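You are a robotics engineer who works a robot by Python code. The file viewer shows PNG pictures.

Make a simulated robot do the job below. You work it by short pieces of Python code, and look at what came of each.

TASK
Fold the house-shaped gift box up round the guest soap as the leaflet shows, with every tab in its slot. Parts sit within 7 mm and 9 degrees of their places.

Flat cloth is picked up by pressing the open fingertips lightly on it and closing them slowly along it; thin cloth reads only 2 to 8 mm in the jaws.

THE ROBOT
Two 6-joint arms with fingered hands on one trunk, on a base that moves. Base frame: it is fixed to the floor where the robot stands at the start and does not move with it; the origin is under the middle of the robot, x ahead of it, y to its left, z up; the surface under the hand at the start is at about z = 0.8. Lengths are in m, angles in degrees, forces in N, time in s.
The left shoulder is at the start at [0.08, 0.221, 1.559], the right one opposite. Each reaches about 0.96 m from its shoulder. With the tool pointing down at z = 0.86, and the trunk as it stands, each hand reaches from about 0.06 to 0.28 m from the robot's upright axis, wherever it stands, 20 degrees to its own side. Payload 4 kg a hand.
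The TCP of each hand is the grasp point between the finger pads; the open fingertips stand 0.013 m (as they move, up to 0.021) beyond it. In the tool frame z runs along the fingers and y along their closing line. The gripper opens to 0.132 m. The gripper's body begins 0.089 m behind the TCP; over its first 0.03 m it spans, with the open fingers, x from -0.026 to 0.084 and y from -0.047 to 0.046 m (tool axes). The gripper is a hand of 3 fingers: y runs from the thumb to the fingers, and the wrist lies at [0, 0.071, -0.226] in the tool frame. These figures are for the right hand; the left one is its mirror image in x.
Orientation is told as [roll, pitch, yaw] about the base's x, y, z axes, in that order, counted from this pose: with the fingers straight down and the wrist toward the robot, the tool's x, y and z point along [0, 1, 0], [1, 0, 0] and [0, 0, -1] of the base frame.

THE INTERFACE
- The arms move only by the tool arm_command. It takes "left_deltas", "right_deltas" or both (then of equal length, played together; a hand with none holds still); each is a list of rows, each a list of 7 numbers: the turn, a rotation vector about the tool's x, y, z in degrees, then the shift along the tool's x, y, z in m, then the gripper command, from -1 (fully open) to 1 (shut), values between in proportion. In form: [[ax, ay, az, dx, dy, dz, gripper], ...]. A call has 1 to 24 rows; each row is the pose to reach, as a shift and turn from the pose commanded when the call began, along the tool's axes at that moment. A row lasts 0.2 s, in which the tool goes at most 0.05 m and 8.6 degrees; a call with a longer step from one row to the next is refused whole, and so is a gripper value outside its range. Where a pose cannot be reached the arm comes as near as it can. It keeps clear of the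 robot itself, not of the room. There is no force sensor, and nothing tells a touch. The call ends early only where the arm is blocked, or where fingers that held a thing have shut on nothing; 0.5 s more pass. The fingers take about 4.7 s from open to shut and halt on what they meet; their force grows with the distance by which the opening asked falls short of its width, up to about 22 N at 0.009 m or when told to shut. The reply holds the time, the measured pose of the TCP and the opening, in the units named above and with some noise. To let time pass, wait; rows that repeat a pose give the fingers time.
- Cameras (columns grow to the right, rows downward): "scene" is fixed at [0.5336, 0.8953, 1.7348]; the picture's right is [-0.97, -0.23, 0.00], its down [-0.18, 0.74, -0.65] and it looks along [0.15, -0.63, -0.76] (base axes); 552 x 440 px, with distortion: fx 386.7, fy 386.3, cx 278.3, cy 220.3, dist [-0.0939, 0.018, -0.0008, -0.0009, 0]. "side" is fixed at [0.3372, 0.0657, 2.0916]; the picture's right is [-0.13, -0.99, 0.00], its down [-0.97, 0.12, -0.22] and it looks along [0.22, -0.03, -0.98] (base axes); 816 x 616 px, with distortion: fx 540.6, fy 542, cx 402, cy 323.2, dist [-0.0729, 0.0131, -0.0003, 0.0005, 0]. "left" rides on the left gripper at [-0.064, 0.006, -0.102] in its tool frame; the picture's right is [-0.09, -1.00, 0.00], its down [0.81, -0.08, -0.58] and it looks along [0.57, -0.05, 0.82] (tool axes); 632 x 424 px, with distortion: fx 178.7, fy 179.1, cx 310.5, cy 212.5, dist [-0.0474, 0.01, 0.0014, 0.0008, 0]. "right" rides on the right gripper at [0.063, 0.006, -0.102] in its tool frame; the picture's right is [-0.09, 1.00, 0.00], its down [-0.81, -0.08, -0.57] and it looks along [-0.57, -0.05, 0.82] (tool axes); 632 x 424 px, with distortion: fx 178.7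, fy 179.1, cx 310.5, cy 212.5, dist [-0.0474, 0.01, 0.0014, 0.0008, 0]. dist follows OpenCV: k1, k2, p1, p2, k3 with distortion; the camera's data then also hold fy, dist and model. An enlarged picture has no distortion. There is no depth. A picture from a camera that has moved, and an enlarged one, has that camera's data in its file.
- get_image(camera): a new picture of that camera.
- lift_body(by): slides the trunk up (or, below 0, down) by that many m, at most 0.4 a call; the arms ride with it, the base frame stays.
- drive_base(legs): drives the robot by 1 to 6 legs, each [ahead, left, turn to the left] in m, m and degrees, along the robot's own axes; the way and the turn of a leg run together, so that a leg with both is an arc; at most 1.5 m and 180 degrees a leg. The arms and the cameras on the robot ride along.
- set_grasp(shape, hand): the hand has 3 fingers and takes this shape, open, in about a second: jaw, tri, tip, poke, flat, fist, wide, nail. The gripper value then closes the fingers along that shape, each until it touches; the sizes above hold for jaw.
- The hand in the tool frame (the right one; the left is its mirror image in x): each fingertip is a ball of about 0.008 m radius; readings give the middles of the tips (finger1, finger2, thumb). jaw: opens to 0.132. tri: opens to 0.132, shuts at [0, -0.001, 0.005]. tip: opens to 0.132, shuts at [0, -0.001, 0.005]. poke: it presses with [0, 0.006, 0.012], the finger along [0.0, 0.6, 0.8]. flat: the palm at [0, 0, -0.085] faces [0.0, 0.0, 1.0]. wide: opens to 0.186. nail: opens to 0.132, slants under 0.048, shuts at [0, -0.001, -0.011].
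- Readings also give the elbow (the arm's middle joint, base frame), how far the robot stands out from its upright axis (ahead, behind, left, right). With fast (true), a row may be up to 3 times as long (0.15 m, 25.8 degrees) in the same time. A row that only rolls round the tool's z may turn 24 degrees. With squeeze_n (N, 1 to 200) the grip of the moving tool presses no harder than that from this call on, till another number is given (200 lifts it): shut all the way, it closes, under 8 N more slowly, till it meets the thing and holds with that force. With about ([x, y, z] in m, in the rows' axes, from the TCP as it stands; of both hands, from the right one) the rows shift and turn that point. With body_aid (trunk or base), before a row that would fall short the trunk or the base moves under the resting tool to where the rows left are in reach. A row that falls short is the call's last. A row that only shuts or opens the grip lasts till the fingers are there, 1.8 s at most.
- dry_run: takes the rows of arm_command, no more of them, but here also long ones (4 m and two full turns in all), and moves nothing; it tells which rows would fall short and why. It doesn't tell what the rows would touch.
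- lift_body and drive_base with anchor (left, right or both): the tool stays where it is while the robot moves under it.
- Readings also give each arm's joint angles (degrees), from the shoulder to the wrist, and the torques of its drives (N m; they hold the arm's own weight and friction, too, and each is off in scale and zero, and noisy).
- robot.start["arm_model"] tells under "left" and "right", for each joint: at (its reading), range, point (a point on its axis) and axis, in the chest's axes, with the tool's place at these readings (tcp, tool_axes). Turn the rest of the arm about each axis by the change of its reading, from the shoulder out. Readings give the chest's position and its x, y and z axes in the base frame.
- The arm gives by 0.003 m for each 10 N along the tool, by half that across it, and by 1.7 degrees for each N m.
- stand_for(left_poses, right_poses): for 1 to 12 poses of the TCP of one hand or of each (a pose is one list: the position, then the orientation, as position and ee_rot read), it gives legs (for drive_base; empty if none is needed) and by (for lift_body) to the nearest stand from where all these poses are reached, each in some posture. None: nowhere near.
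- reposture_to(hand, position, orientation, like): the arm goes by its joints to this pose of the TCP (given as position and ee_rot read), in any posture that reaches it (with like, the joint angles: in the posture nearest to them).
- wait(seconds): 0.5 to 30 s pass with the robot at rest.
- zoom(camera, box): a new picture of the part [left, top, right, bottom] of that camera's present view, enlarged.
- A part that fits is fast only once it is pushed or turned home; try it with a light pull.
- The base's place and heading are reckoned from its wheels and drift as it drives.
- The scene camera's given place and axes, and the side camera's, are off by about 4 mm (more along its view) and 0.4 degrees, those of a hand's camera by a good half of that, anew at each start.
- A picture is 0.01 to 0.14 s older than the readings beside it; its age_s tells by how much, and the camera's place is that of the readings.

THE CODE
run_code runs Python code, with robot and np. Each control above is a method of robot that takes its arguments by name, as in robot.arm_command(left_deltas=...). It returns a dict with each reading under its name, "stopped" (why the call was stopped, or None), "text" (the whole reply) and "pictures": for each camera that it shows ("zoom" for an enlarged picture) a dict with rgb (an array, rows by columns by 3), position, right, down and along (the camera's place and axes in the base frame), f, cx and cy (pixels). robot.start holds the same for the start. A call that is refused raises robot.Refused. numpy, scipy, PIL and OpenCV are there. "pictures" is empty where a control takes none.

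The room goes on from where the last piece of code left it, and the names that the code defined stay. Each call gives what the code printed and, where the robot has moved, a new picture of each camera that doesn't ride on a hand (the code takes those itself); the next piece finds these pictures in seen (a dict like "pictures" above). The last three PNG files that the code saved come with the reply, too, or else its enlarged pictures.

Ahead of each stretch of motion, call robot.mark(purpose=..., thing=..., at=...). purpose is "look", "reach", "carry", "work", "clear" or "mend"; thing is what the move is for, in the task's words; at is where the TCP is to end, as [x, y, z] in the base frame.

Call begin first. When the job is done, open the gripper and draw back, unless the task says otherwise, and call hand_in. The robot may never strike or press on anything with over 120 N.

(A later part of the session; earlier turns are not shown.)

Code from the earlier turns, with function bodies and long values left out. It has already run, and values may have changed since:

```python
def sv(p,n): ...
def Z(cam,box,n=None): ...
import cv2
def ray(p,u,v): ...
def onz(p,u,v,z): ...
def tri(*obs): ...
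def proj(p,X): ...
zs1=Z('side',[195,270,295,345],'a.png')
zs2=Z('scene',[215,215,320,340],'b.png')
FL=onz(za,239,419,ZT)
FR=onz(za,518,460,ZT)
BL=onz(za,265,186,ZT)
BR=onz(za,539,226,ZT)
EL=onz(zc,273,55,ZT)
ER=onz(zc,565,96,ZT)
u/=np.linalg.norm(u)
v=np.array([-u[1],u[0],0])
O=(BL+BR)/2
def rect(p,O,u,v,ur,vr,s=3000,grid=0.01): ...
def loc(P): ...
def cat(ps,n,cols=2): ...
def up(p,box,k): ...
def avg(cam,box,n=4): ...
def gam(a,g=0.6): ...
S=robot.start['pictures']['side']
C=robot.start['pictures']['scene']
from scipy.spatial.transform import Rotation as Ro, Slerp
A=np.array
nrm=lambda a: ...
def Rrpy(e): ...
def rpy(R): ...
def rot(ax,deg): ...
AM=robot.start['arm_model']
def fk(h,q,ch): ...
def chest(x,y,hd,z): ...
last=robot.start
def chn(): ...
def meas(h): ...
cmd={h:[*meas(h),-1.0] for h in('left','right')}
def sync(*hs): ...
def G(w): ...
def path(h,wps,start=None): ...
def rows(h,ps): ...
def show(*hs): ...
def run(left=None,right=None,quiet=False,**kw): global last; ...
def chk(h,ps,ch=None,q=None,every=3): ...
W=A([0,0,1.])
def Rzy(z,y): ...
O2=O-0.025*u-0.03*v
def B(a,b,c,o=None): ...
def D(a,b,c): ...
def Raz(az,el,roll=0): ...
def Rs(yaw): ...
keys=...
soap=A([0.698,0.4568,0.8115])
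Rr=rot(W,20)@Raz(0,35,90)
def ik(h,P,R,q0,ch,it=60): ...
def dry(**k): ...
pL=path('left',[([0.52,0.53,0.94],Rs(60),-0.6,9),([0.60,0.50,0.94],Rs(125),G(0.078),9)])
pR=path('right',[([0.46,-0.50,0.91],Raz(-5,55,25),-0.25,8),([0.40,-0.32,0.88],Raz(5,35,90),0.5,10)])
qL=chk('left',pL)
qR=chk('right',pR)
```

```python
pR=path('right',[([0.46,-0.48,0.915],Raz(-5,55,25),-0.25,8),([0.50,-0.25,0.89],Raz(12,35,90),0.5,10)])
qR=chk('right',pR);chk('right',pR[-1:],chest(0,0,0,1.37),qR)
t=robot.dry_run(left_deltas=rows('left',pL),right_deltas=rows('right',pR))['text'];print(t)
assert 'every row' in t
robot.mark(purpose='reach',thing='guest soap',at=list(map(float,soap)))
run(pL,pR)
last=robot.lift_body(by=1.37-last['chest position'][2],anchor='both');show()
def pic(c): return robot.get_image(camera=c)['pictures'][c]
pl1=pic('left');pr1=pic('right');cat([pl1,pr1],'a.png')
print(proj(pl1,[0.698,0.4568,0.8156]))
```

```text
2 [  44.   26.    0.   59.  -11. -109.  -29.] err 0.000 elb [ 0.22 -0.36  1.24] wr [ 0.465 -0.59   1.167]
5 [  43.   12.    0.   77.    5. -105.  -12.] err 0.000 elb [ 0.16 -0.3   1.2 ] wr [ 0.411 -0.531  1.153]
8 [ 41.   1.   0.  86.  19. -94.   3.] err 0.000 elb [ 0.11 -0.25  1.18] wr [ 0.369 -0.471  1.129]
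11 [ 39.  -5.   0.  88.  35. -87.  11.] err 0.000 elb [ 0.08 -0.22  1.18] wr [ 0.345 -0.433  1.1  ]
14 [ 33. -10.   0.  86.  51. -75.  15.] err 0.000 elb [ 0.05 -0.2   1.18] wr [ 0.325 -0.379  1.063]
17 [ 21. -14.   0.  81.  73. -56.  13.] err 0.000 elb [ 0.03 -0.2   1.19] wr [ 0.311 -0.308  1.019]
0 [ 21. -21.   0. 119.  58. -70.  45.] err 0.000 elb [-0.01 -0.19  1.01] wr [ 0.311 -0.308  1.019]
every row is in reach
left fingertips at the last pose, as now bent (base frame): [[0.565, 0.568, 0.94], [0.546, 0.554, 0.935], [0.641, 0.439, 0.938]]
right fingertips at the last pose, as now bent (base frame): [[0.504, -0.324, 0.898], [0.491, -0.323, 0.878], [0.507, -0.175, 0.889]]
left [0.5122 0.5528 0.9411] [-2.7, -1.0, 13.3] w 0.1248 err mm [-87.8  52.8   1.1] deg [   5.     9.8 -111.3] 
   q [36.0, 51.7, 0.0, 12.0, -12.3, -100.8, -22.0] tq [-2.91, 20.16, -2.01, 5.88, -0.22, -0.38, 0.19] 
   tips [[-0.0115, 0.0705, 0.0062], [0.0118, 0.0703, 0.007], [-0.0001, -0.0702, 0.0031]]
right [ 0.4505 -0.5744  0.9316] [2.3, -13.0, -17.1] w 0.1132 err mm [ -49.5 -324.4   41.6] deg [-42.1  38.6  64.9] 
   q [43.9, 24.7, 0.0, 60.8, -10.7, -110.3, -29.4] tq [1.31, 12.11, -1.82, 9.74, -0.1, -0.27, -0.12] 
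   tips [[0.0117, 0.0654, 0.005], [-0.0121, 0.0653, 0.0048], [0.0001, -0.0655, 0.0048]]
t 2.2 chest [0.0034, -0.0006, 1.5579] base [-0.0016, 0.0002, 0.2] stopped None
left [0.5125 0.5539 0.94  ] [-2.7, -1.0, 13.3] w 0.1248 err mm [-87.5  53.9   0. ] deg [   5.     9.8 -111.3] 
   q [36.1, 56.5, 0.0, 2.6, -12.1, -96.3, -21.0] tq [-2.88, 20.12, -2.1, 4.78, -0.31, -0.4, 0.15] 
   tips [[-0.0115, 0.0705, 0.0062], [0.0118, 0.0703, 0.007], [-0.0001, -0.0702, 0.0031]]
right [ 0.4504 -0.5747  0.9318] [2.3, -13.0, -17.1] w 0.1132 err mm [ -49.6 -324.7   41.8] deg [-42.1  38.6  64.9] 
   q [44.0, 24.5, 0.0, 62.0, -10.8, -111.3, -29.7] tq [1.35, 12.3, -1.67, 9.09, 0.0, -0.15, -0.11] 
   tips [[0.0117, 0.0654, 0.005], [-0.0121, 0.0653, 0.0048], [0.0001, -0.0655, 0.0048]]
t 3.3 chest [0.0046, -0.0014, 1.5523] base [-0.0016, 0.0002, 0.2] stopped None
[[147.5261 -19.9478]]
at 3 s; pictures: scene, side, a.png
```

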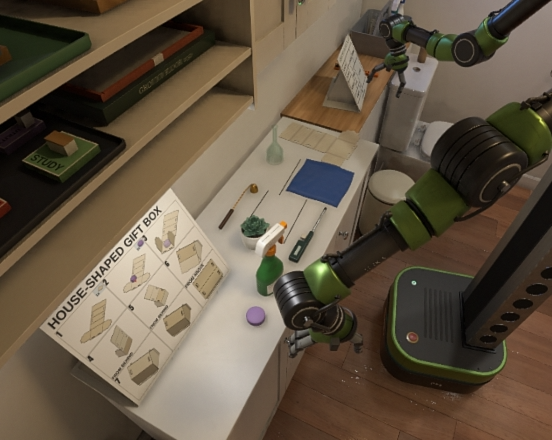

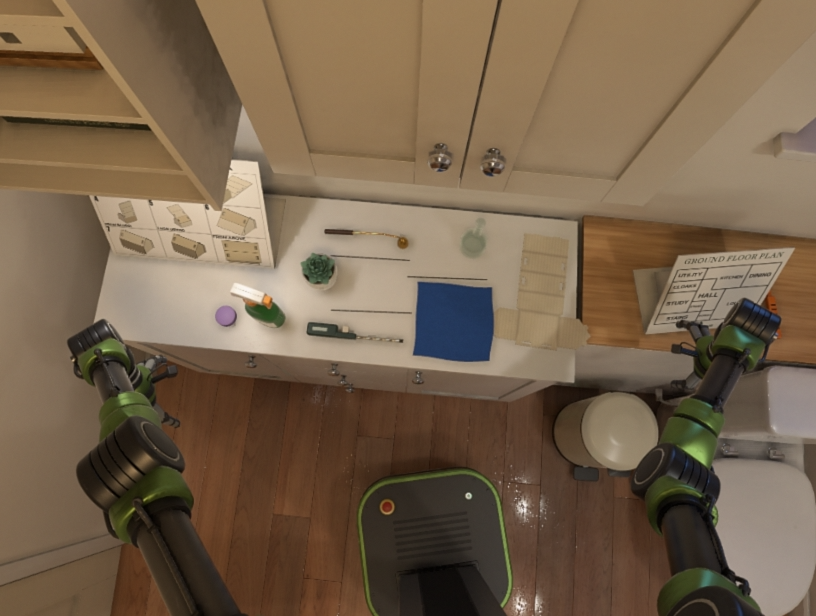

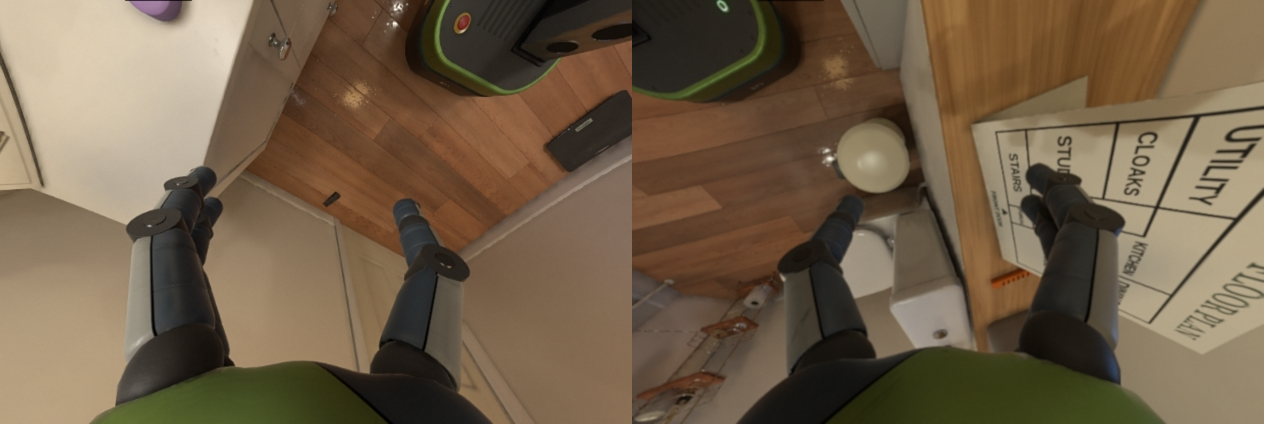

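```python
print(last['text']); print([k for k in last])
sync(); cmd['left'][2]=G(0.1248); cmd['right'][2]=G(0.1132)
pL=path('left',[([0.50,0.50,0.94],Rs(60),-0.6,7),([0.60,0.50,0.94],Rs(125),G(0.078),9)])
pR=path('right',[([0.46,-0.46,0.915],Raz(-5,55,25),-0.25,6),([0.50,-0.25,0.89],Raz(12,35,90),0.5,10)])
qL=chk('left',pL,every=1);qR=chk('right',pR)
dry(left=pL,right=pR)
```

```text
time_s: 3.3
left_position: [0.5125, 0.5539, 0.94]
left_ee_rot: [-2.7, -1.0, 13.3]
left_gripper_width: 0.1248
left_shape: jaw
left_fingertips: [[-0.0115, 0.0705, 0.0062], [0.0118, 0.0703, 0.007], [-0.0001, -0.0702, 0.0031]]
left_joint angles: [36.1, 56.5, 0.0, 2.6, -12.1, -96.3, -21.0]
left_joint torques: [-2.88, 20.12, -2.1, 4.78, -0.31, -0.4, 0.15]
left_elbow: [0.3529, 0.4167, 1.3764]
left hand out of reach, approached as far as the arm can: row 1
right_position: [0.4504, -0.5747, 0.9318]
right_ee_rot: [2.3, -13.0, -17.1]
right_gripper_width: 0.1132
right_shape: jaw
right_fingertips: [[0.0117, 0.0654, 0.005], [-0.0121, 0.0653, 0.0048], [0.0001, -0.0655, 0.0048]]
right_joint angles: [44.0, 24.5, 0.0, 62.0, -10.8, -111.3, -29.7]
right_joint torques: [1.35, 12.3, -1.67, 9.09, 0.0, -0.15, -0.11]
right_elbow: [0.2156, -0.3521, 1.2269]
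trunk travel left (down, up): [-0.804, 0.036]
robot x, y, heading: [-0.0016, 0.0002, 0.2]
stands out: [0.642, 0.29, 0.638, 0.649]
chest position: [0.0046, -0.0014, 1.5523]
chest axes: [[1.0, 0.0, -0.0028], [0.0, 1.0, -0.0001], [0.0028, 0.0001, 1.0]]
['stopped', 'text', 'time_s', 'left_position', 'left_ee_rot', 'left_gripper_width', 'left_shape', 'left_fingertips', 'left_joint angles', 'left_joint torques', 'left_elbow', 'left hand out of reach, approached as far as the arm can', 'right_position', 'right_ee_rot', 'right_gripper_width', 'right_shape', 'right_fingertips', 'right_joint angles', 'right_joint torques', 'right_elbow', 'trunk travel left (down, up)', 'robot x, y, heading', 'stands out', 'chest position', 'chest axes', 'pictures']
0 [  37.   45.    0.   25.   -8. -109.  -18.] err 0.000 elb [0.32 0.4  1.32] wr [0.564 0.58  1.167]
1 [  37.   41.    0.   33.   -3. -113.  -13.] err 0.000 elb [0.3  0.39 1.3 ] wr [0.553 0.58  1.166]
2 [  38.   38.    0.   39.    3. -115.   -7.] err 0.004 elb [0.29 0.38 1.28] wr [0.542 0.58  1.166]
3 [  39.   36.    0.   43.    8. -115.   -0.] err 0.014 elb [0.27 0.37 1.27] wr [0.531 0.58  1.165]
4 [  39.   33.    0.   47.   13. -115.    6.] err 0.017 elb [0.26 0.37 1.26] wr [0.519 0.58  1.164]
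5 [  40.   31.    0.   50.   19. -115.   12.] err 0.016 elb [0.25 0.37 1.25] wr [0.507 0.582 1.163]
6 [  41.   30.    0.   52.   23. -115.   18.] err 0.010 elb [0.24 0.36 1.25] wr [0.495 0.585 1.161]
7 [  42.   28.    0.   55.   27. -115.   25.] err 0.000 elb [0.24 0.36 1.24] wr [0.486 0.583 1.161]
8 [  42.   27.    0.   57.   31. -112.   33.] err 0.000 elb [0.23 0.36 1.23] wr [0.48  0.581 1.161]
9 [  42.   26.    0.   59.   34. -109.   39.] err 0.000 elb [0.23 0.35 1.23] wr [0.478 0.577 1.161]
10 [  41.   25.    0.   60.   37. -104.   46.] err 0.000 elb [0.23 0.35 1.23] wr [0.478 0.572 1.161]
11 [  41.   25.    0.   60.   39. -100.   53.] err 0.000 elb [0.23 0.35 1.23] wr [0.481 0.565 1.161]
12 [ 40.  25.   0.  60.  40. -94.  59.] err 0.000 elb [0.23 0.34 1.23] wr [0.488 0.558 1.161]
13 [ 38.  25.   0.  60.  41. -89.  65.] err 0.000 elb [0.23 0.34 1.23] wr [0.496 0.55  1.161]
14 [ 37.  26.   0.  58.  42. -83.  72.] err 0.000 elb [0.24 0.34 1.23] wr [0.508 0.541 1.161]
15 [ 35.  27.   0.  57.  41. -76.  78.] err 0.000 elb [0.25 0.34 1.24] wr [0.521 0.531 1.161]
2 [  42.   12.    0.   78.    3. -108.  -13.] err 0.000 elb [ 0.17 -0.3   1.19] wr [ 0.419 -0.532  1.157]
5 [ 39.   0.   0.  89.  14. -96.   3.] err 0.000 elb [ 0.11 -0.25  1.18] wr [ 0.377 -0.461  1.137]
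8 [ 37.  -5.   0.  91.  30. -90.  11.] err 0.000 elb [ 0.08 -0.23  1.18] wr [ 0.353 -0.43   1.111]
11 [ 33. -10.   0.  90.  46. -79.  16.] err 0.000 elb [ 0.06 -0.21  1.18] wr [ 0.332 -0.387  1.077]
14 [ 25. -14.   0.  85.  64. -63.  17.] err 0.000 elb [ 0.03 -0.2   1.18] wr [ 0.315 -0.33   1.034]
15 [ 20. -15.   0.  83.  72. -57.  15.] err 0.000 elb [ 0.03 -0.2   1.18] wr [ 0.311 -0.308  1.019]
left hand would fall short: row 1, 2, 3, 4, 5, 6, 7, 8, 9, 10, 11, 12, 13, 14, 15, 16 (row 1: joint 3 at its end (1 is at the shoulder); short by 0.008 m and 3.0 degrees; another posture of the arm reaches the last pose; with body_aid the robot looks for a place from which the rows are in reach)
left fingertips at the last pose, as now bent (base frame): [[0.568, 0.563, 0.939], [0.549, 0.55, 0.934], [0.639, 0.441, 0.938]]
right fingertips at the last pose, as now bent (base frame): [[0.506, -0.315, 0.897], [0.492, -0.314, 0.878], [0.507, -0.183, 0.888]]
at 3 s; pictures: scene, side
```

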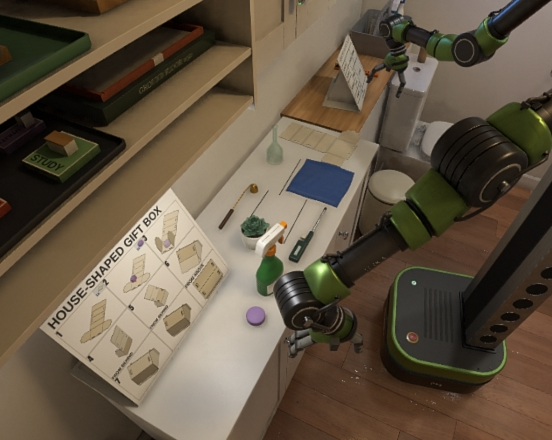

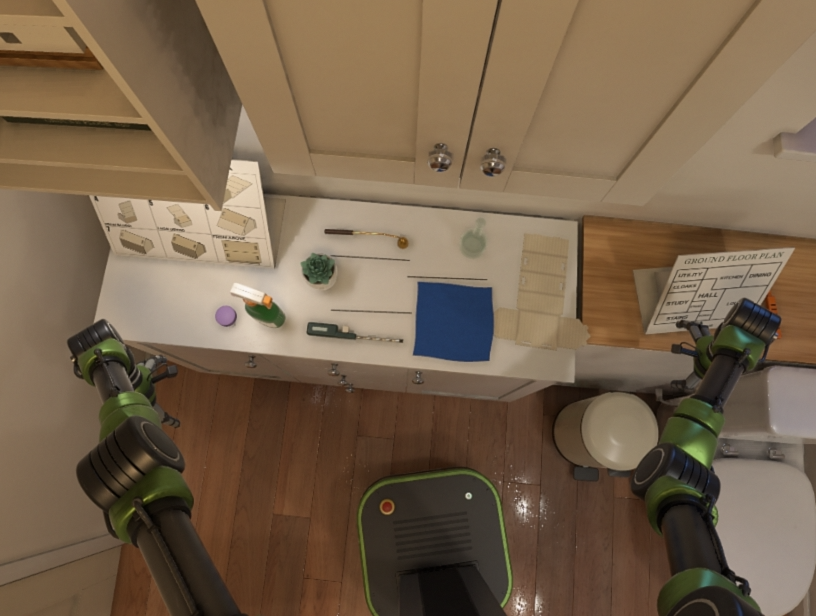

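```python
q0=A(last['left_joint angles'])
for s in np.linspace(0,1,6): print(fk('left',q0+(qL-q0)*s,chn())[0])
def run(left=None,right=None,quiet=False,**kw):
    global last
    ps={h:list(p) for h,p in(('left',left),('right',right)) if p}
    n=max(len(p) for p in ps.values())
    for p in ps.values(): p+= [p[-1]]*(n-len(p))
    for h,p in ps.items():
        pr=cmd[h]
        for r in p:
            d=np.linalg.norm(r[0]-pr[0]);a=np.degrees(Ro.from_matrix(r[1]@pr[1].T).magnitude())
            assert d<0.0499 and a<8.55,('step',h,d,a); pr=r
    k=int(np.ceil(n/24)); m=int(np.ceil(n/k))
    for i in range(0,n,m):
        last=robot.arm_command(**{h+'_deltas':rows(h,p[i:i+m]) for h,p in ps.items()},**kw)
        for h,p in ps.items(): cmd[h]=list(p[i:i+m][-1])
        ex={k:last[k] for k in last if k not in robot.start}
        if last['stopped'] or ex:
            show(*ps); raise RuntimeError(str((i,last['stopped'],ex)))
    if not quiet: show(*ps)
last=robot.reposture_to(hand='left',position=[0.60,0.50,0.94],orientation=list(map(float,rpy(Rs(125)))),like=list(map(float,qL)))
sync(); cmd['left'][:2]=[A([0.6,0.5,0.94]),Rs(125)]; show()
print({k:last[k] for k in last if k not in robot.start})
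```

```text
[0.5091 0.5517 0.9422]
[0.5489 0.5634 0.9246]
[0.5746 0.5677 0.9182]
[0.5885 0.5598 0.9188]
[0.5954 0.5373 0.9252]
[0.6  0.5  0.94]
left [0.6004 0.5007 0.9396] [-11.9, 0.0, 125.1] w 0.1248 err mm [ 0.4  0.7 -0.4] deg [-0.1  0.1  0.1] 
   q [35.3, 26.4, 0.0, 58.1, 41.4, -76.8, 78.4] tq [-2.63, 15.59, -2.11, 7.36, 0.39, 0.15, 0.12] 
   tips [[-0.0115, 0.0705, 0.0062], [0.0118, 0.0703, 0.007], [-0.0001, -0.0702, 0.0031]]
right [ 0.449  -0.5744  0.9316] [2.3, -13.0, -17.1] w 0.1132 err mm [0. 0. 0.] deg [0. 0. 0.] 
   q [43.9, 24.6, 0.0, 62.2, -10.8, -111.5, -29.7] tq [1.17, 12.46, -1.93, 9.4, -0.07, -0.22, -0.12] 
   tips [[0.0117, 0.0654, 0.005], [-0.0121, 0.0653, 0.0048], [0.0001, -0.0655, 0.0048]]
t 6.5 chest [0.0043, 0.0011, 1.5532] base [-0.0016, 0.0002, 0.2] stopped None
{}
at 7 s; pictures: scene, side
```

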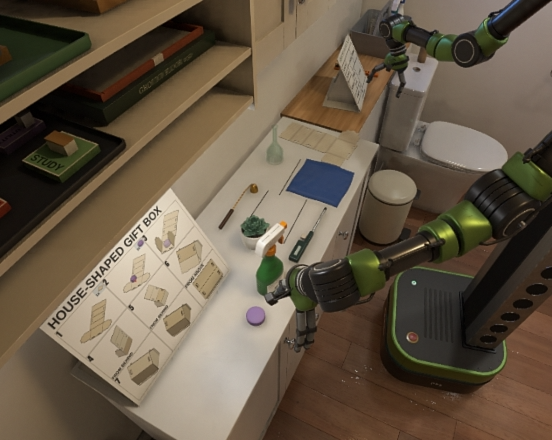

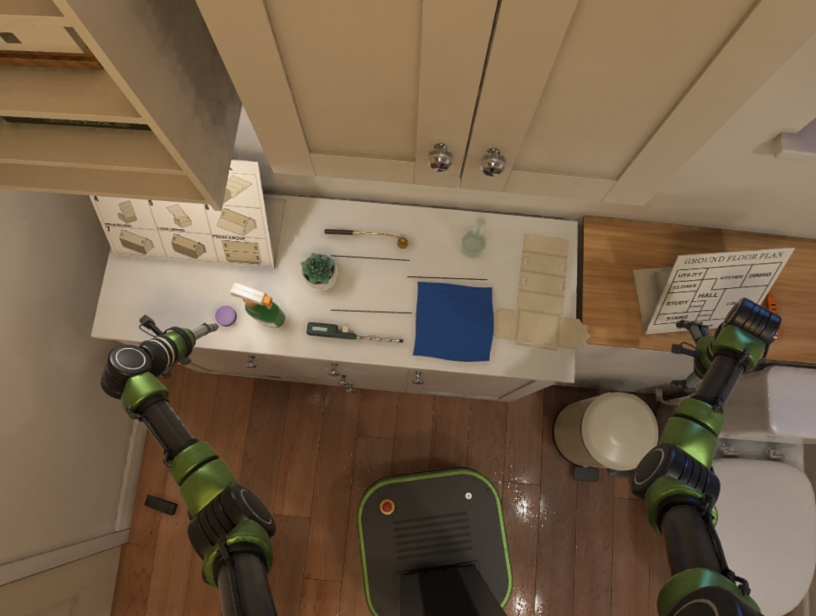

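```python
pR=path('right',[([0.46,-0.46,0.915],Raz(-5,55,25),-0.25,6),([0.50,-0.25,0.89],Raz(12,35,90),0.5,10)])
pL=path('left',[([0.61,0.495,0.92],None,G(0.078),16)])
t=robot.dry_run(left_deltas=rows('left',pL),right_deltas=rows('right',pR))['text'];assert 'every row' in t,t
run(pL,pR)
last=robot.lift_body(by=1.37-last['chest position'][2],anchor='both');show()
pl1=pic('left');pr1=pic('right');cat([pl1,pr1],'a.png')
print(proj(pl1,[0.698,0.4568,0.8156]))
```

```text
left [0.6099 0.496  0.919 ] [-11.9, 0.1, 125.1] w 0.0785 err mm [-0.1  1.  -1. ] deg [-0.1  0.   0.1] 
   q [34.2, 28.7, 0.0, 51.0, 42.2, -72.6, 75.9] tq [-2.82, 16.13, -2.13, 6.83, 0.44, 0.18, 0.14] 
   tips [[-0.0114, 0.0468, 0.005], [0.0119, 0.0474, 0.0048], [0.0005, -0.0484, 0.0042]]
right [ 0.5011 -0.2481  0.891 ] [55.3, 0.1, -93.9] w 0.0323 err mm [1.1 1.9 1. ] deg [ 0.1 -0.3  0. ] 
   q [20.7, -15.0, 0.0, 83.8, 72.5, -57.0, 14.4] tq [1.96, 3.01, -2.0, 8.51, 0.69, -0.08, -0.21] 
   tips [[0.0122, 0.0246, 0.0048], [-0.012, 0.0244, 0.0047], [0.0003, -0.0252, 0.0037]]
t 11.0 chest [0.003, 0.0018, 1.55] base [-0.0016, 0.0002, 0.2] stopped None
Traceback (most recent call last):
  File "code17", line 4, in <module>
    run(pL,pR)
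    ~~~^^^^^^^
  File "code16", line 19, in run
    show(*ps); raise RuntimeError(str((i,last['stopped'],ex)))
               ^^^^^^^^^^^^^^^^^^^^^^^^^^^^^^^^^^^^^^^^^^^^^^^
RuntimeError: (0, None, {"left joints allow a turn about the tool's z of": [50.0, -70.0], "right joints allow a turn about the tool's z of": [80.0, -260.0]})
at 11 s; pictures: scene, side
```

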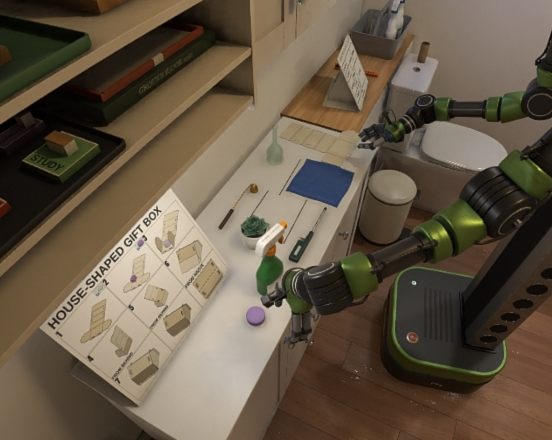

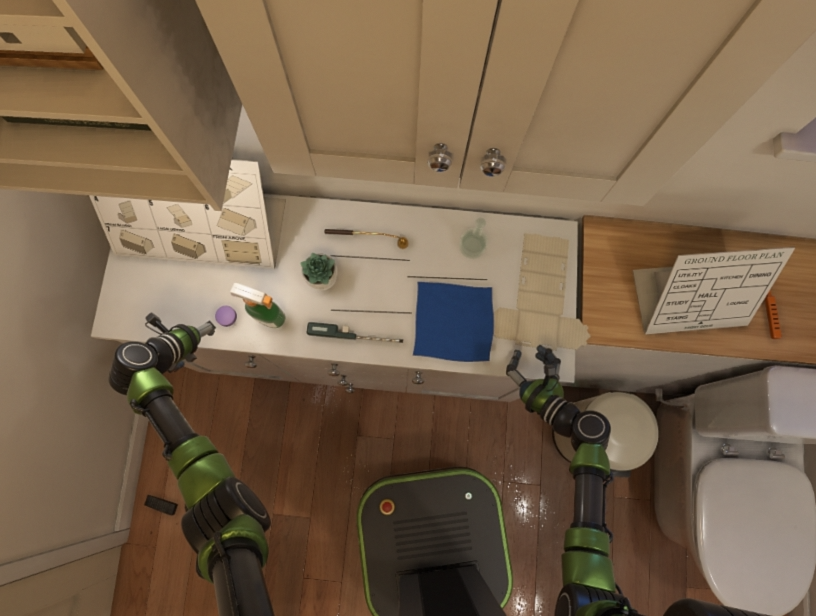

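```python
def extra(): return {k:last[k] for k in last if k not in robot.start and 'allow a turn' not in k}
def run(left=None,right=None,quiet=False,**kw):
    global last
    ps={h:list(p) for h,p in(('left',left),('right',right)) if p}
    n=max(len(p) for p in ps.values())
    for p in ps.values(): p+= [p[-1]]*(n-len(p))
    for h,p in ps.items():
        pr=cmd[h]
        for r in p:
            d=np.linalg.norm(r[0]-pr[0]);a=np.degrees(Ro.from_matrix(r[1]@pr[1].T).magnitude())
            assert d<0.0499 and a<8.55,('step',h,d,a); pr=r
    k=int(np.ceil(n/24)); m=int(np.ceil(n/k))
    for i in range(0,n,m):
        last=robot.arm_command(**{h+'_deltas':rows(h,p[i:i+m]) for h,p in ps.items()},**kw)
        for h,p in ps.items(): cmd[h]=list(p[i:i+m][-1])
        ex=extra()
        if ex: print(ex)
        if last['stopped'] or any('reach' in k for k in ex) or any(np.linalg.norm(meas(h)[0]-cmd[h][0])>0.012 for h in ps):
            show(*ps); raise RuntimeError(str((i,last['stopped'],ex)))
    if not quiet: show(*ps)
last=robot.lift_body(by=1.37-last['chest position'][2],anchor='both');show();print(extra())
def pic(c): return robot.get_image(camera=c)['pictures'][c]
pl1=pic('left');pr1=pic('right')
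def tips(h):
    P,R=meas(h); return P+A(last[h+'_fingertips'])@R.T
def zat(cam,X,half):
    p={'side':S,'scene':C}.get(cam) or pic(cam); a,b=proj(p,X)[0]; H,Wd=p['rgb'].shape[:2]; hh=half*H/Wd
    a=min(max(a,half),Wd-half); b=min(max(b,hh),H-hh)
    return Z(cam,[int(a-half),int(b-hh),int(a+half),int(b+hh)])
def ov(p,lines=(),balls=(),col=(255,0,0),g=0.75):
    im=gam(p['rgb'],g).copy()
    for L in lines:
        L=A(L); L=np.vstack([np.linspace(L[i],L[i+1],5) for i in range(len(L)-1)])
        if ((L-p['position'])@p['along']).min()<0.01: continue
        cv2.polylines(im,[np.round(np.clip(proj(p,L),-5000,5000)*8).astype(np.int32)],False,col,1,cv2.LINE_AA,3)
    for X in balls:
        d=nrm(X-p['position']);e1=nrm(np.cross(d,[1,0.1,0]));e2=np.cross(d,e1);t=np.linspace(0,2*np.pi,24)[:,None]
        if d@p['along']<0.2: continue
        cv2.polylines(im,[np.round(np.clip(proj(p,X+0.008*(np.cos(t)*e1+np.sin(t)*e2)),-5000,5000)*8).astype(np.int32)],False,(0,255,255),1,cv2.LINE_AA,3)
    return im
def circ(c,r=0.025): t=np.linspace(0,2*np.pi,30); return A(c)+r*np.c_[np.cos(t),np.sin(t),0*t]
sc=[circ([0.698,0.4568,0.8140]),circ([0.698,0.4568,0.796])]
cat([ov(pl1,sc,tips('left')),ov(pr1,[[FL,FR,BR,ER,EL,BL,FL]],tips('right'))],'a.png')
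cat([ov(zat(c,meas(h)[0],50),sc,tips(h)) for c in('side','scene') for h in('left','right')],'b.png')
```

```text
left [0.609 0.497 0.92 ] [-11.9, 0.1, 125.1] w 0.0786 err mm [-1.  2.  0.] deg [-0.1  0.   0.1] 
   q [34.3, 28.0, 0.0, 82.5, 40.1, -96.0, 96.1] tq [-3.19, 16.72, -2.06, 6.81, 0.43, 0.26, 0.18] 
   tips [[-0.0114, 0.0468, 0.005], [0.0119, 0.0474, 0.0048], [0.0005, -0.0484, 0.0042]]
right [ 0.5    -0.2491  0.8922] [55.2, 0.1, -93.9] w 0.0323 err mm [0.  0.9 2.2] deg [ 0.1 -0.2  0. ] 
   q [20.7, -21.1, 0.0, 119.5, 58.5, -69.7, 44.6] tq [0.87, 2.46, -1.8, 10.86, 0.67, 0.27, -0.1] 
   tips [[0.0122, 0.0246, 0.0048], [-0.012, 0.0244, 0.0047], [0.0003, -0.0252, 0.0037]]
t 14.3 chest [0.0028, 0.0007, 1.3714] base [-0.0016, 0.0002, 0.2] stopped None
{}
at 14 s; pictures: scene, side, a.png, b.png
```

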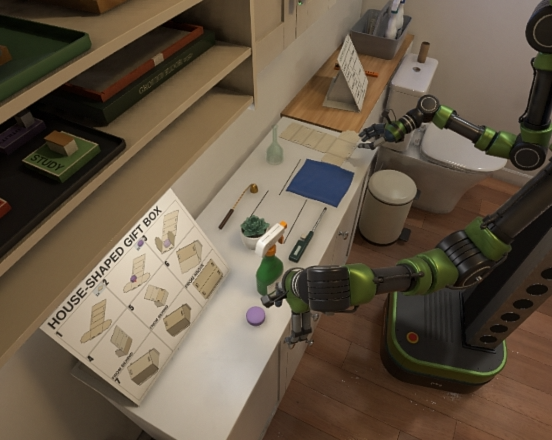

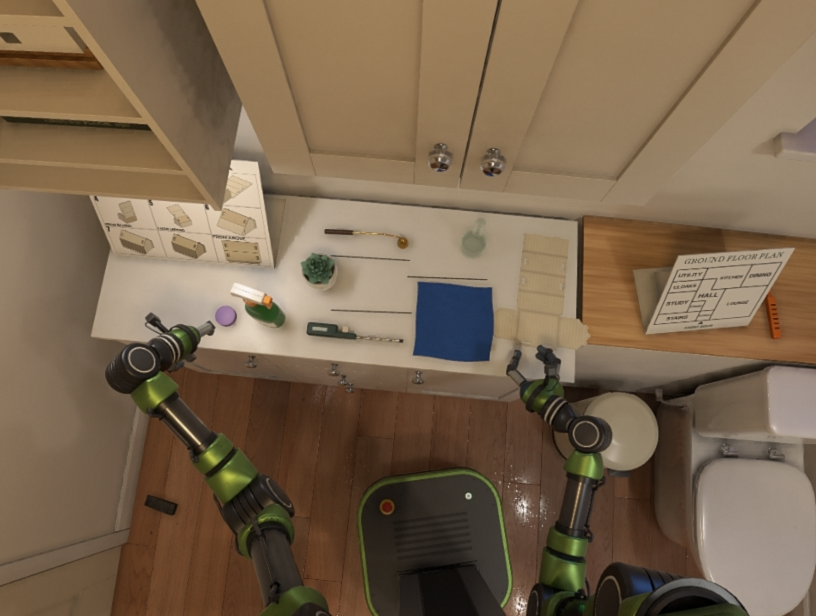

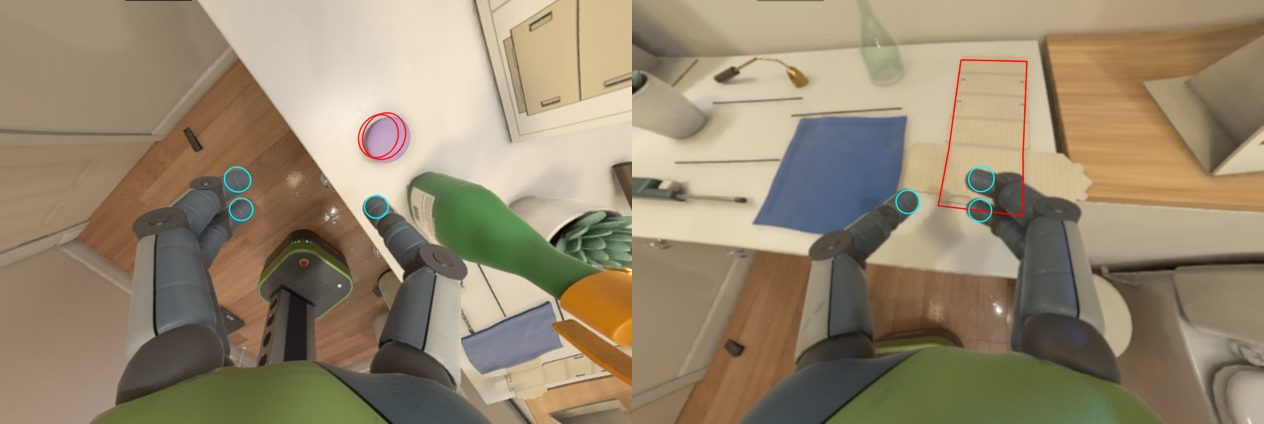

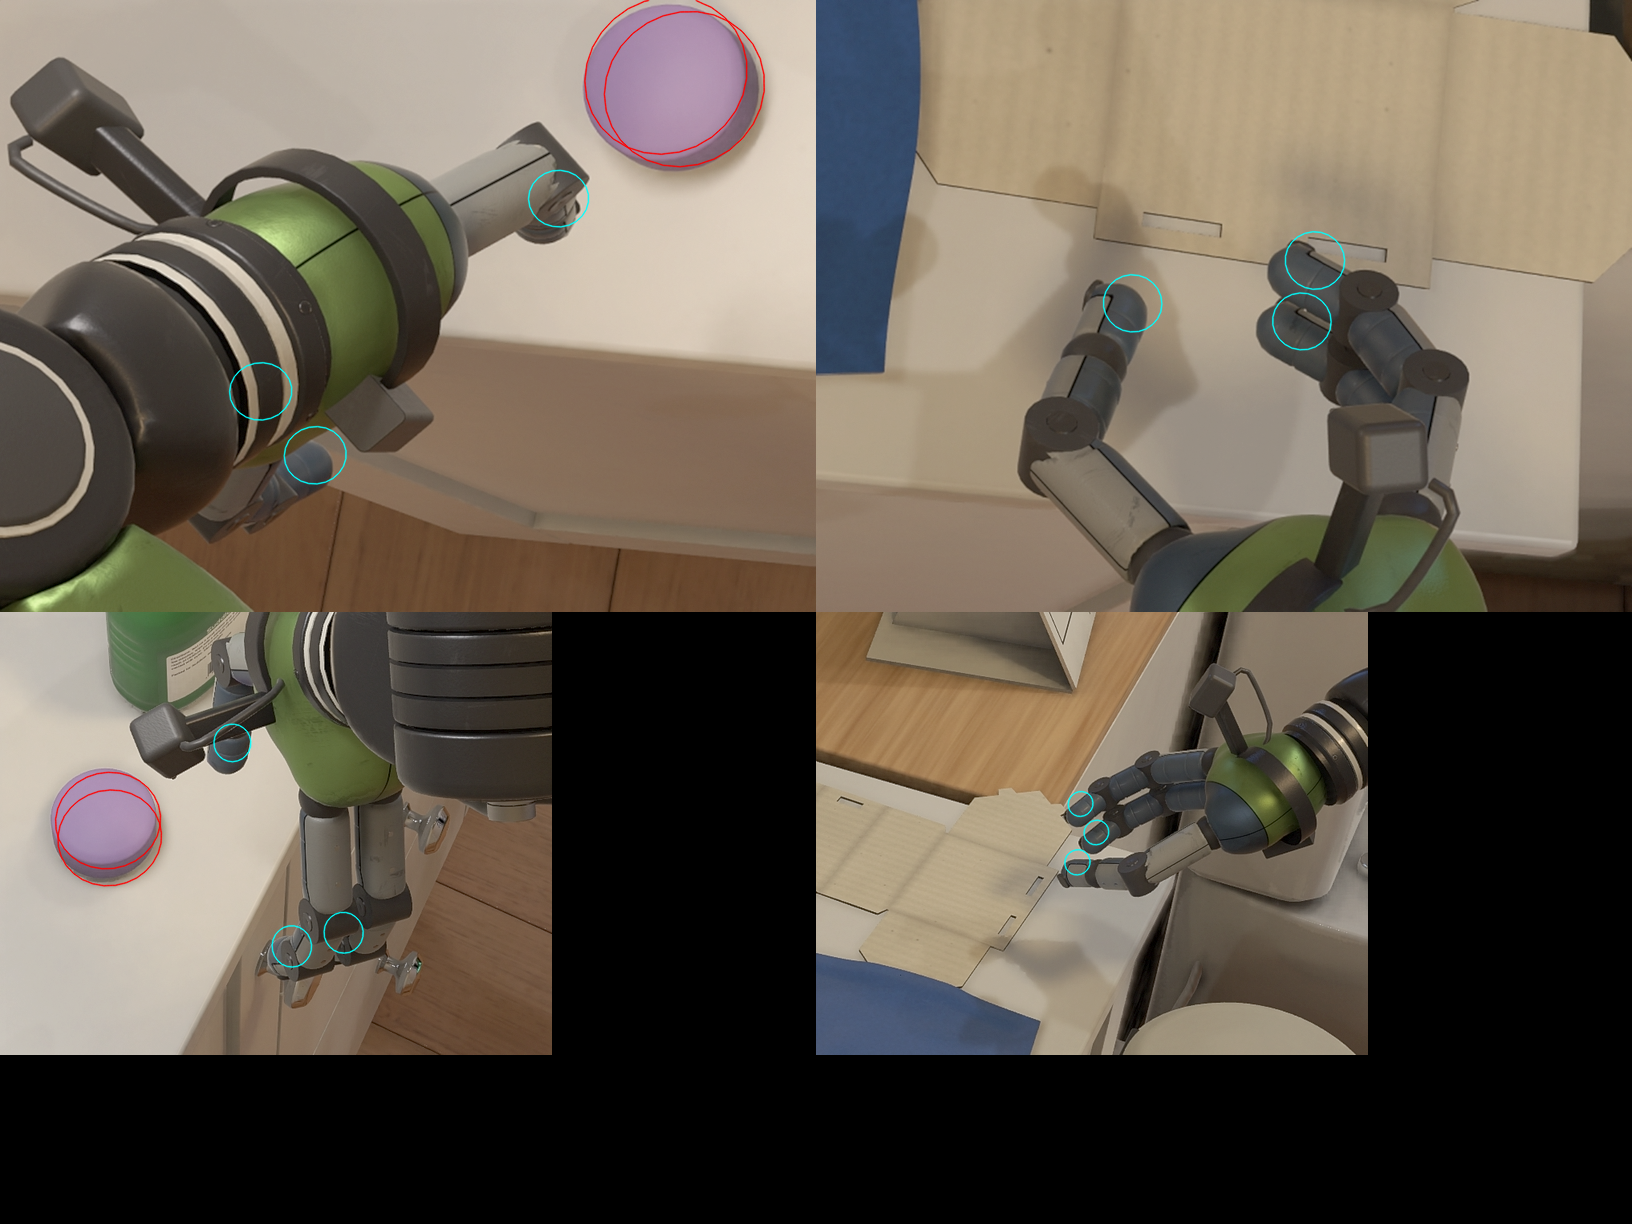

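```python
zsl,zsr,zcl,zcr=[zat(c,meas(h)[0],50) for c in('side','scene') for h in('left','right')]
TL1,TR1=tips('left'),tips('right')
print(tri((zsr,301,311),(zcr,257,262)),TR1[2]); print(tri((zsr,481,269),(zcr,260,202)),TR1[0])
print(tri((zsl,546,212),(zcl,227,143)),TL1[2])
zl1=Z('left',[335,100,455,225]); zr1=Z('right',[250,30,480,230])
cat([ov(zl1,sc,TL1),ov(zr1,[],TR1,g=1.3)],'a.png')
```

```text
(array([ 0.5051, -0.2217,  0.882 ]), [0.0008, 0.0008]) [ 0.5049 -0.2242  0.8904]
(array([ 0.5094, -0.2712,  0.8927]), [0.0011, 0.0011]) [ 0.5092 -0.2744  0.8994]
(array([0.6365, 0.4624, 0.9118]), [0.0018, 0.0018]) [0.6371 0.4576 0.9159]
at 14 s; pictures: a.png
```

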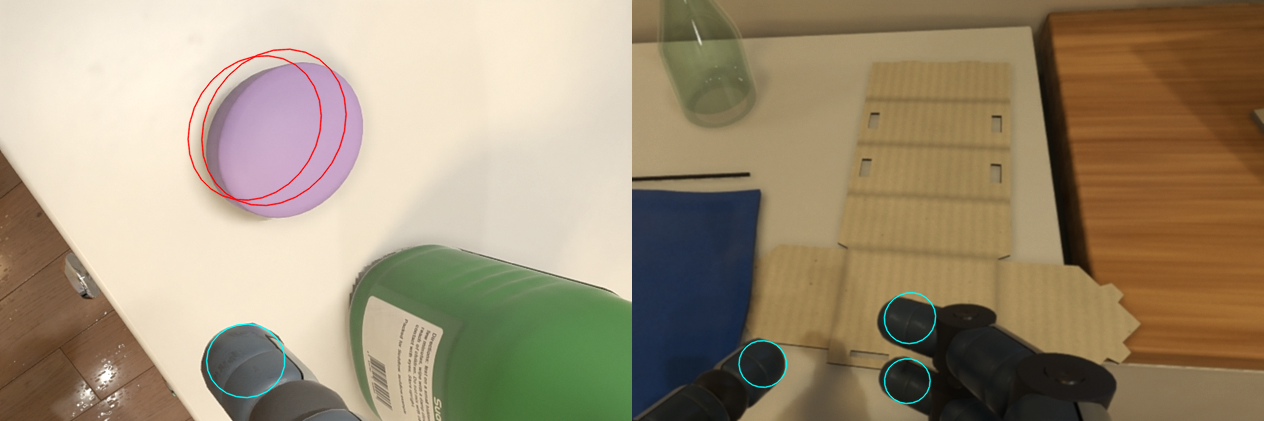

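```python
from scipy.optimize import least_squares
print(onz(zl1,290,140,0.818),onz(zl1,272,143,0.803))
print('ref',onz(zl1,274,127,0.814),onz(zl1,255,128,0.796))
obs={(203.3,58.3):(872-632,63),(203.3,-58.3):(1009-632,64),(3.7,58.3):(838-632,242),(3.7,-58.3):(1010-632,255),(-88.4,50.7):(828-632,362),(-40.2,-132):(1140-632,323),(-1.5,-99.6):(1078-632,266),(-78.8,-99.6):(1097-632,361)}
M=A([[a/1000,b/1000,0] for a,b in obs]);U=A(list(obs.values()),float)
def f(x): return (proj(zr1,x[:3]+M@rot(W,x[3]).T)-U).ravel()
r=least_squares(lambda x:f(x)[:14],[*O,-16]);print(r.x,r.fun)
```

```text
[0.6988 0.4513 0.818 ] [0.6979 0.4505 0.803 ]
ref [0.699  0.4575 0.814 ] [0.6989 0.4572 0.796 ]
[  0.6148  -0.3155   0.7986 -15.8307] [ 0.0521  0.2235  0.0862 -0.0913  0.0768  0.4506  0.6394 -0.4127 -0.3567  0.0069 -0.0441  0.0645 -0.3751 -0.1804]
at 14 s; pictures: none, as the robot has not moved
```

```python
soap=A([0.698,0.451,0.817])
robot.mark(purpose='reach',thing='guest soap',at=list(map(float,soap)))
pL=path('left',[([0.688,0.457,0.868],None,G(0.072),5),(soap,None,G(0.070),5)])
chk('left',pL)
run(pL)
pl2=pic('left');sc=[circ([0.698,0.451,0.818])]
cat([ov(Z('left',[190,130,430,290]),sc,tips('left')),gam(zat('scene',soap,45)['rgb'])],'a.png')
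```

```text
2 [ 28.  33.   0.  68.  38. -85.  95.] err 0.000 elb [0.29 0.33 1.08] wr [0.59  0.498 1.109]
5 [ 26.  36.   0.  58.  39. -79.  92.] err 0.000 elb [0.3  0.33 1.09] wr [0.612 0.486 1.078]
8 [ 26.  38.   0.  50.  39. -73.  88.] err 0.000 elb [0.31 0.33 1.1 ] wr [0.619 0.482 1.048]
9 [ 26.  38.   0.  48.  40. -72.  87.] err 0.000 elb [0.31 0.34 1.1 ] wr [0.619 0.482 1.038]
left [0.699  0.4527 0.829 ] [-13.1, -1.6, 125.4] w 0.0713 err mm [ 1.   1.7 12. ] deg [1.9 0.  0.4] 
   q [25.4, 37.3, 0.0, 51.2, 37.8, -72.6, 88.7] tq [-3.36, 7.0, -2.28, -0.2, 0.14, -0.08, 0.53] 
   tips [[-0.0117, 0.0456, 0.0021], [0.0117, 0.0437, 0.0057], [-0.0002, -0.0453, 0.0038]]
t 16.9 chest [-0.0007, -0.0013, 1.3709] base [-0.0017, 0.0002, 0.2] stopped None
Traceback (most recent call last):
  File "code21", line 5, in <module>
    run(pL)
    ~~~^^^^
  File "code18", line 19, in run
    show(*ps); raise RuntimeError(str((i,last['stopped'],ex)))
               ^^^^^^^^^^^^^^^^^^^^^^^^^^^^^^^^^^^^^^^^^^^^^^^
RuntimeError: (0, None, {})
at 17 s; pictures: scene, side
```

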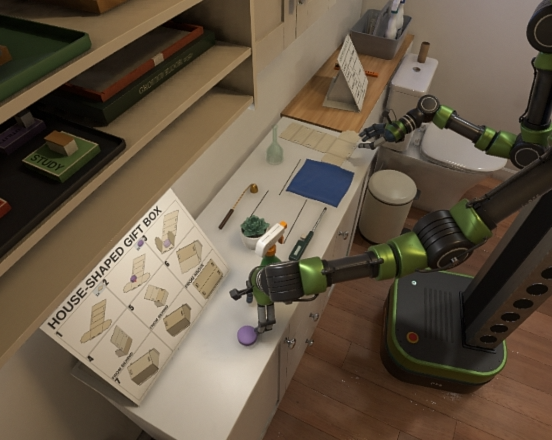

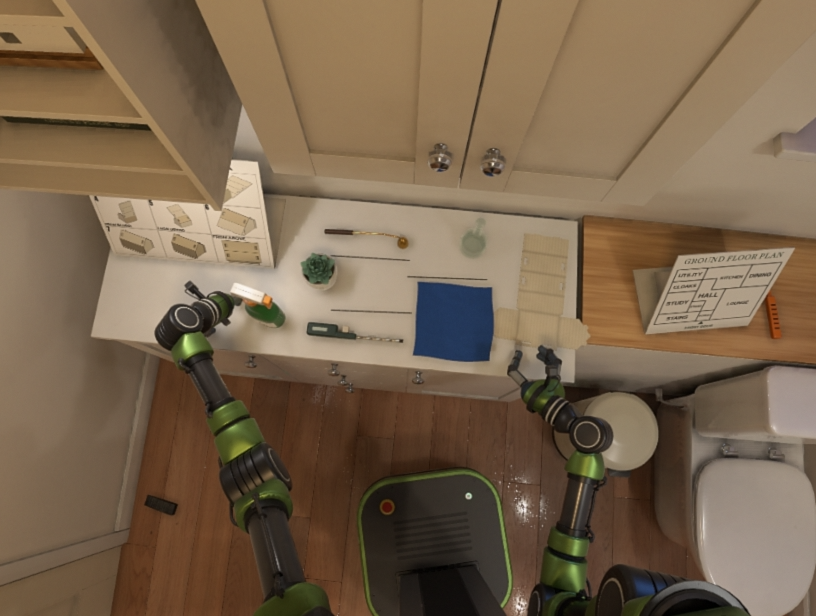

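```python
pl2=pic('left');sc=[circ([0.698,0.451,0.818])]
zq=zat('scene',soap,50); zl2=Z('left',[100,90,400,290])
cat([ov(pl2,sc,tips('left')),ov(zl2,sc,tips('left')),ov(zq,sc),gam(zat('side',soap,60)['rgb'])],'a.png')
```

```text
at 18 s; pictures: a.png
```

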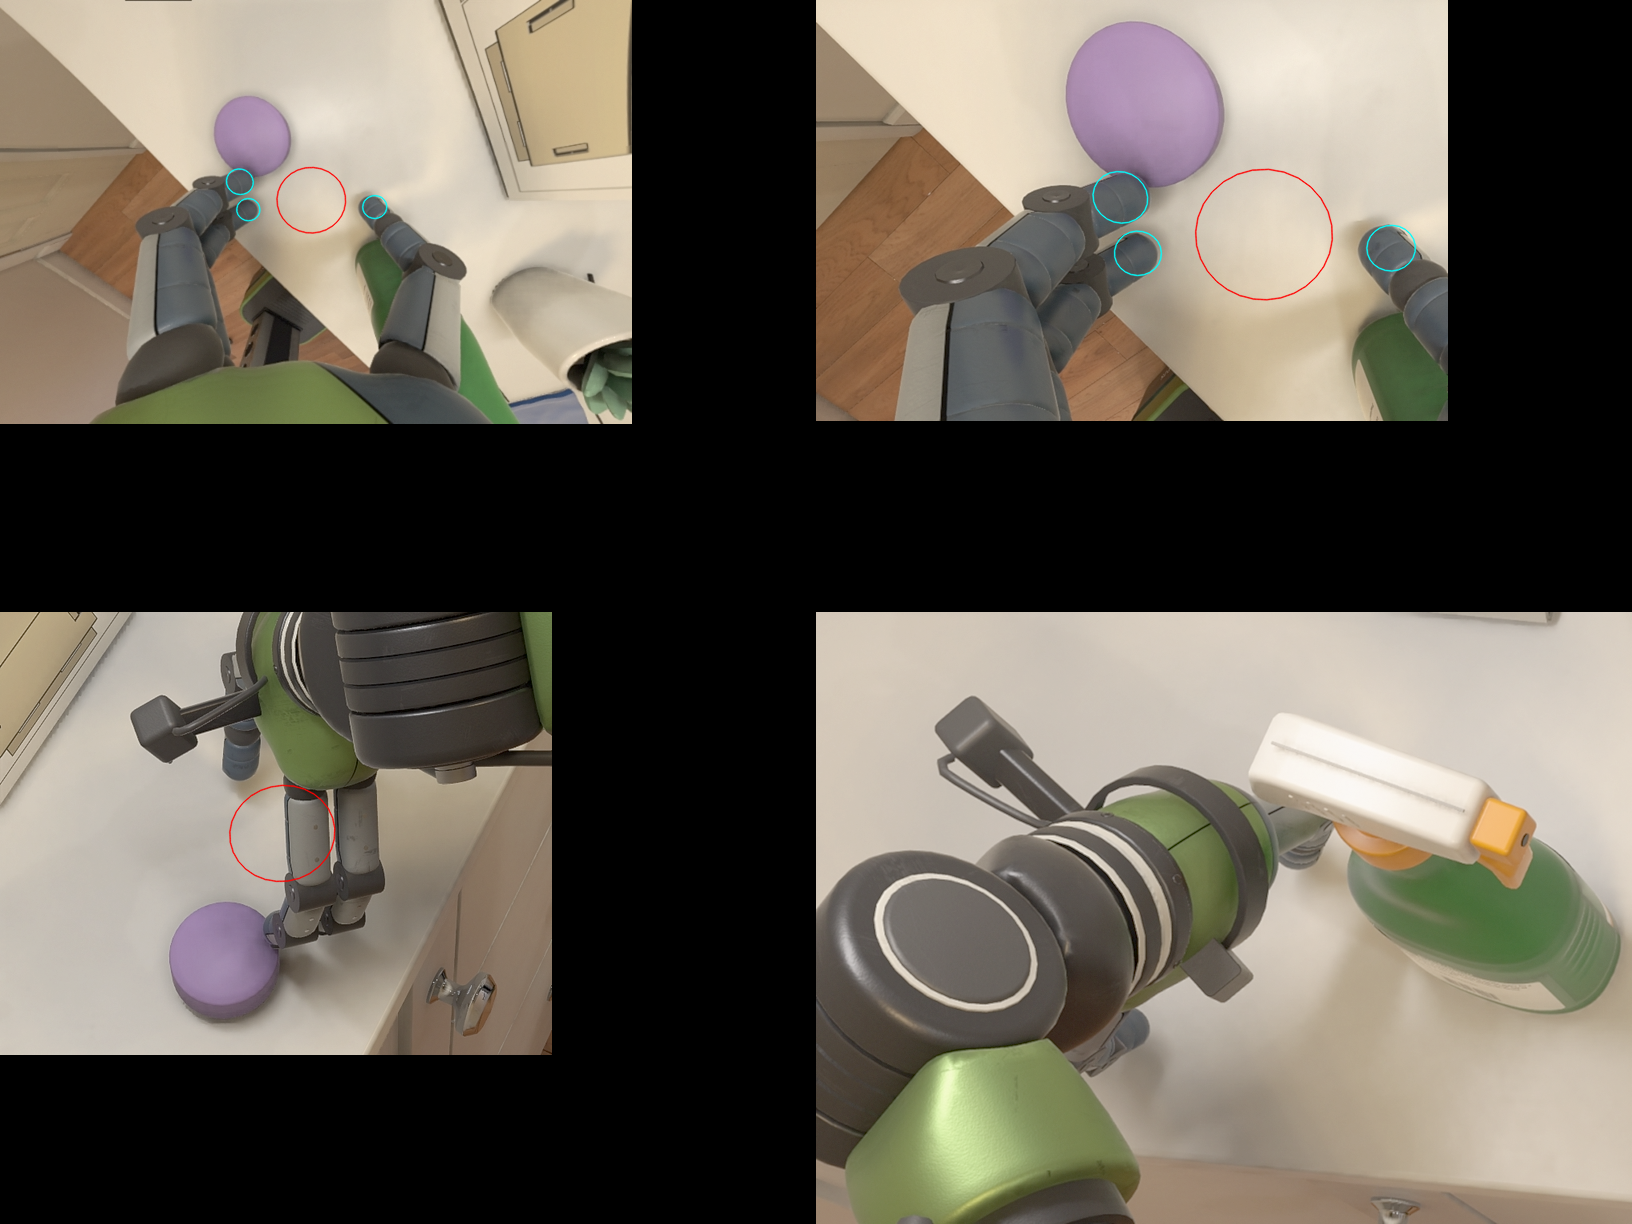

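```python
def soapfit(p,z):
    a=np.asarray(p['rgb']).astype(int); m=((a[...,2]-a[...,1]>12)&(a[...,0]-a[...,1]>12)).astype(np.uint8)
    m=cv2.morphologyEx(m,cv2.MORPH_OPEN,np.ones((3,3),np.uint8))
    c=max(cv2.findContours(m,cv2.RETR_EXTERNAL,cv2.CHAIN_APPROX_NONE)[0],key=cv2.contourArea)[:,0]
    P=A([onz(p,x,y,z) for x,y in c[::2]])[:,:2]
    r=least_squares(lambda x:np.linalg.norm(P-x[:2],axis=1)-x[2],[*P.mean(0),0.025],loss='cauchy',f_scale=0.0005)
    return r.x
s=soapfit(zl2,0.817);print(s)
robot.mark(purpose='mend',thing='guest soap',at=[float(s[0]),float(s[1]),0.817])
run(path('left',[([0.698,0.453,0.842],None,None,3),([s[0]-0.002,s[1]-0.005,0.853],None,G(0.074),4)]))
zl3=Z('left',[190,100,430,280]); s=soapfit(zl3,0.817);print(s)
cat([ov(zl3,[circ([s[0],s[1],0.817])],tips('left'))],'a.png',1)
```

```text
[0.7056 0.5088 0.0247]
left [0.7025 0.5046 0.852 ] [-11.7, 0.1, 125.0] w 0.0733 err mm [-1.1  0.8 -1. ] deg [-0.3  0.2 -0. ] 
   q [30.1, 43.7, 0.0, 44.0, 40.3, -75.8, 84.5] tq [-2.89, 20.98, -1.87, 7.12, 0.36, 0.38, 0.12] 
   tips [[-0.0118, 0.0456, 0.006], [0.0126, 0.0442, 0.0053], [-0.0001, -0.0456, 0.0037]]
t 20.3 chest [0.0028, 0.0013, 1.3723] base [-0.0016, 0.0002, 0.2] stopped None
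[0.7133 0.5126 0.0246]
at 20 s; pictures: scene, side, a.png
```

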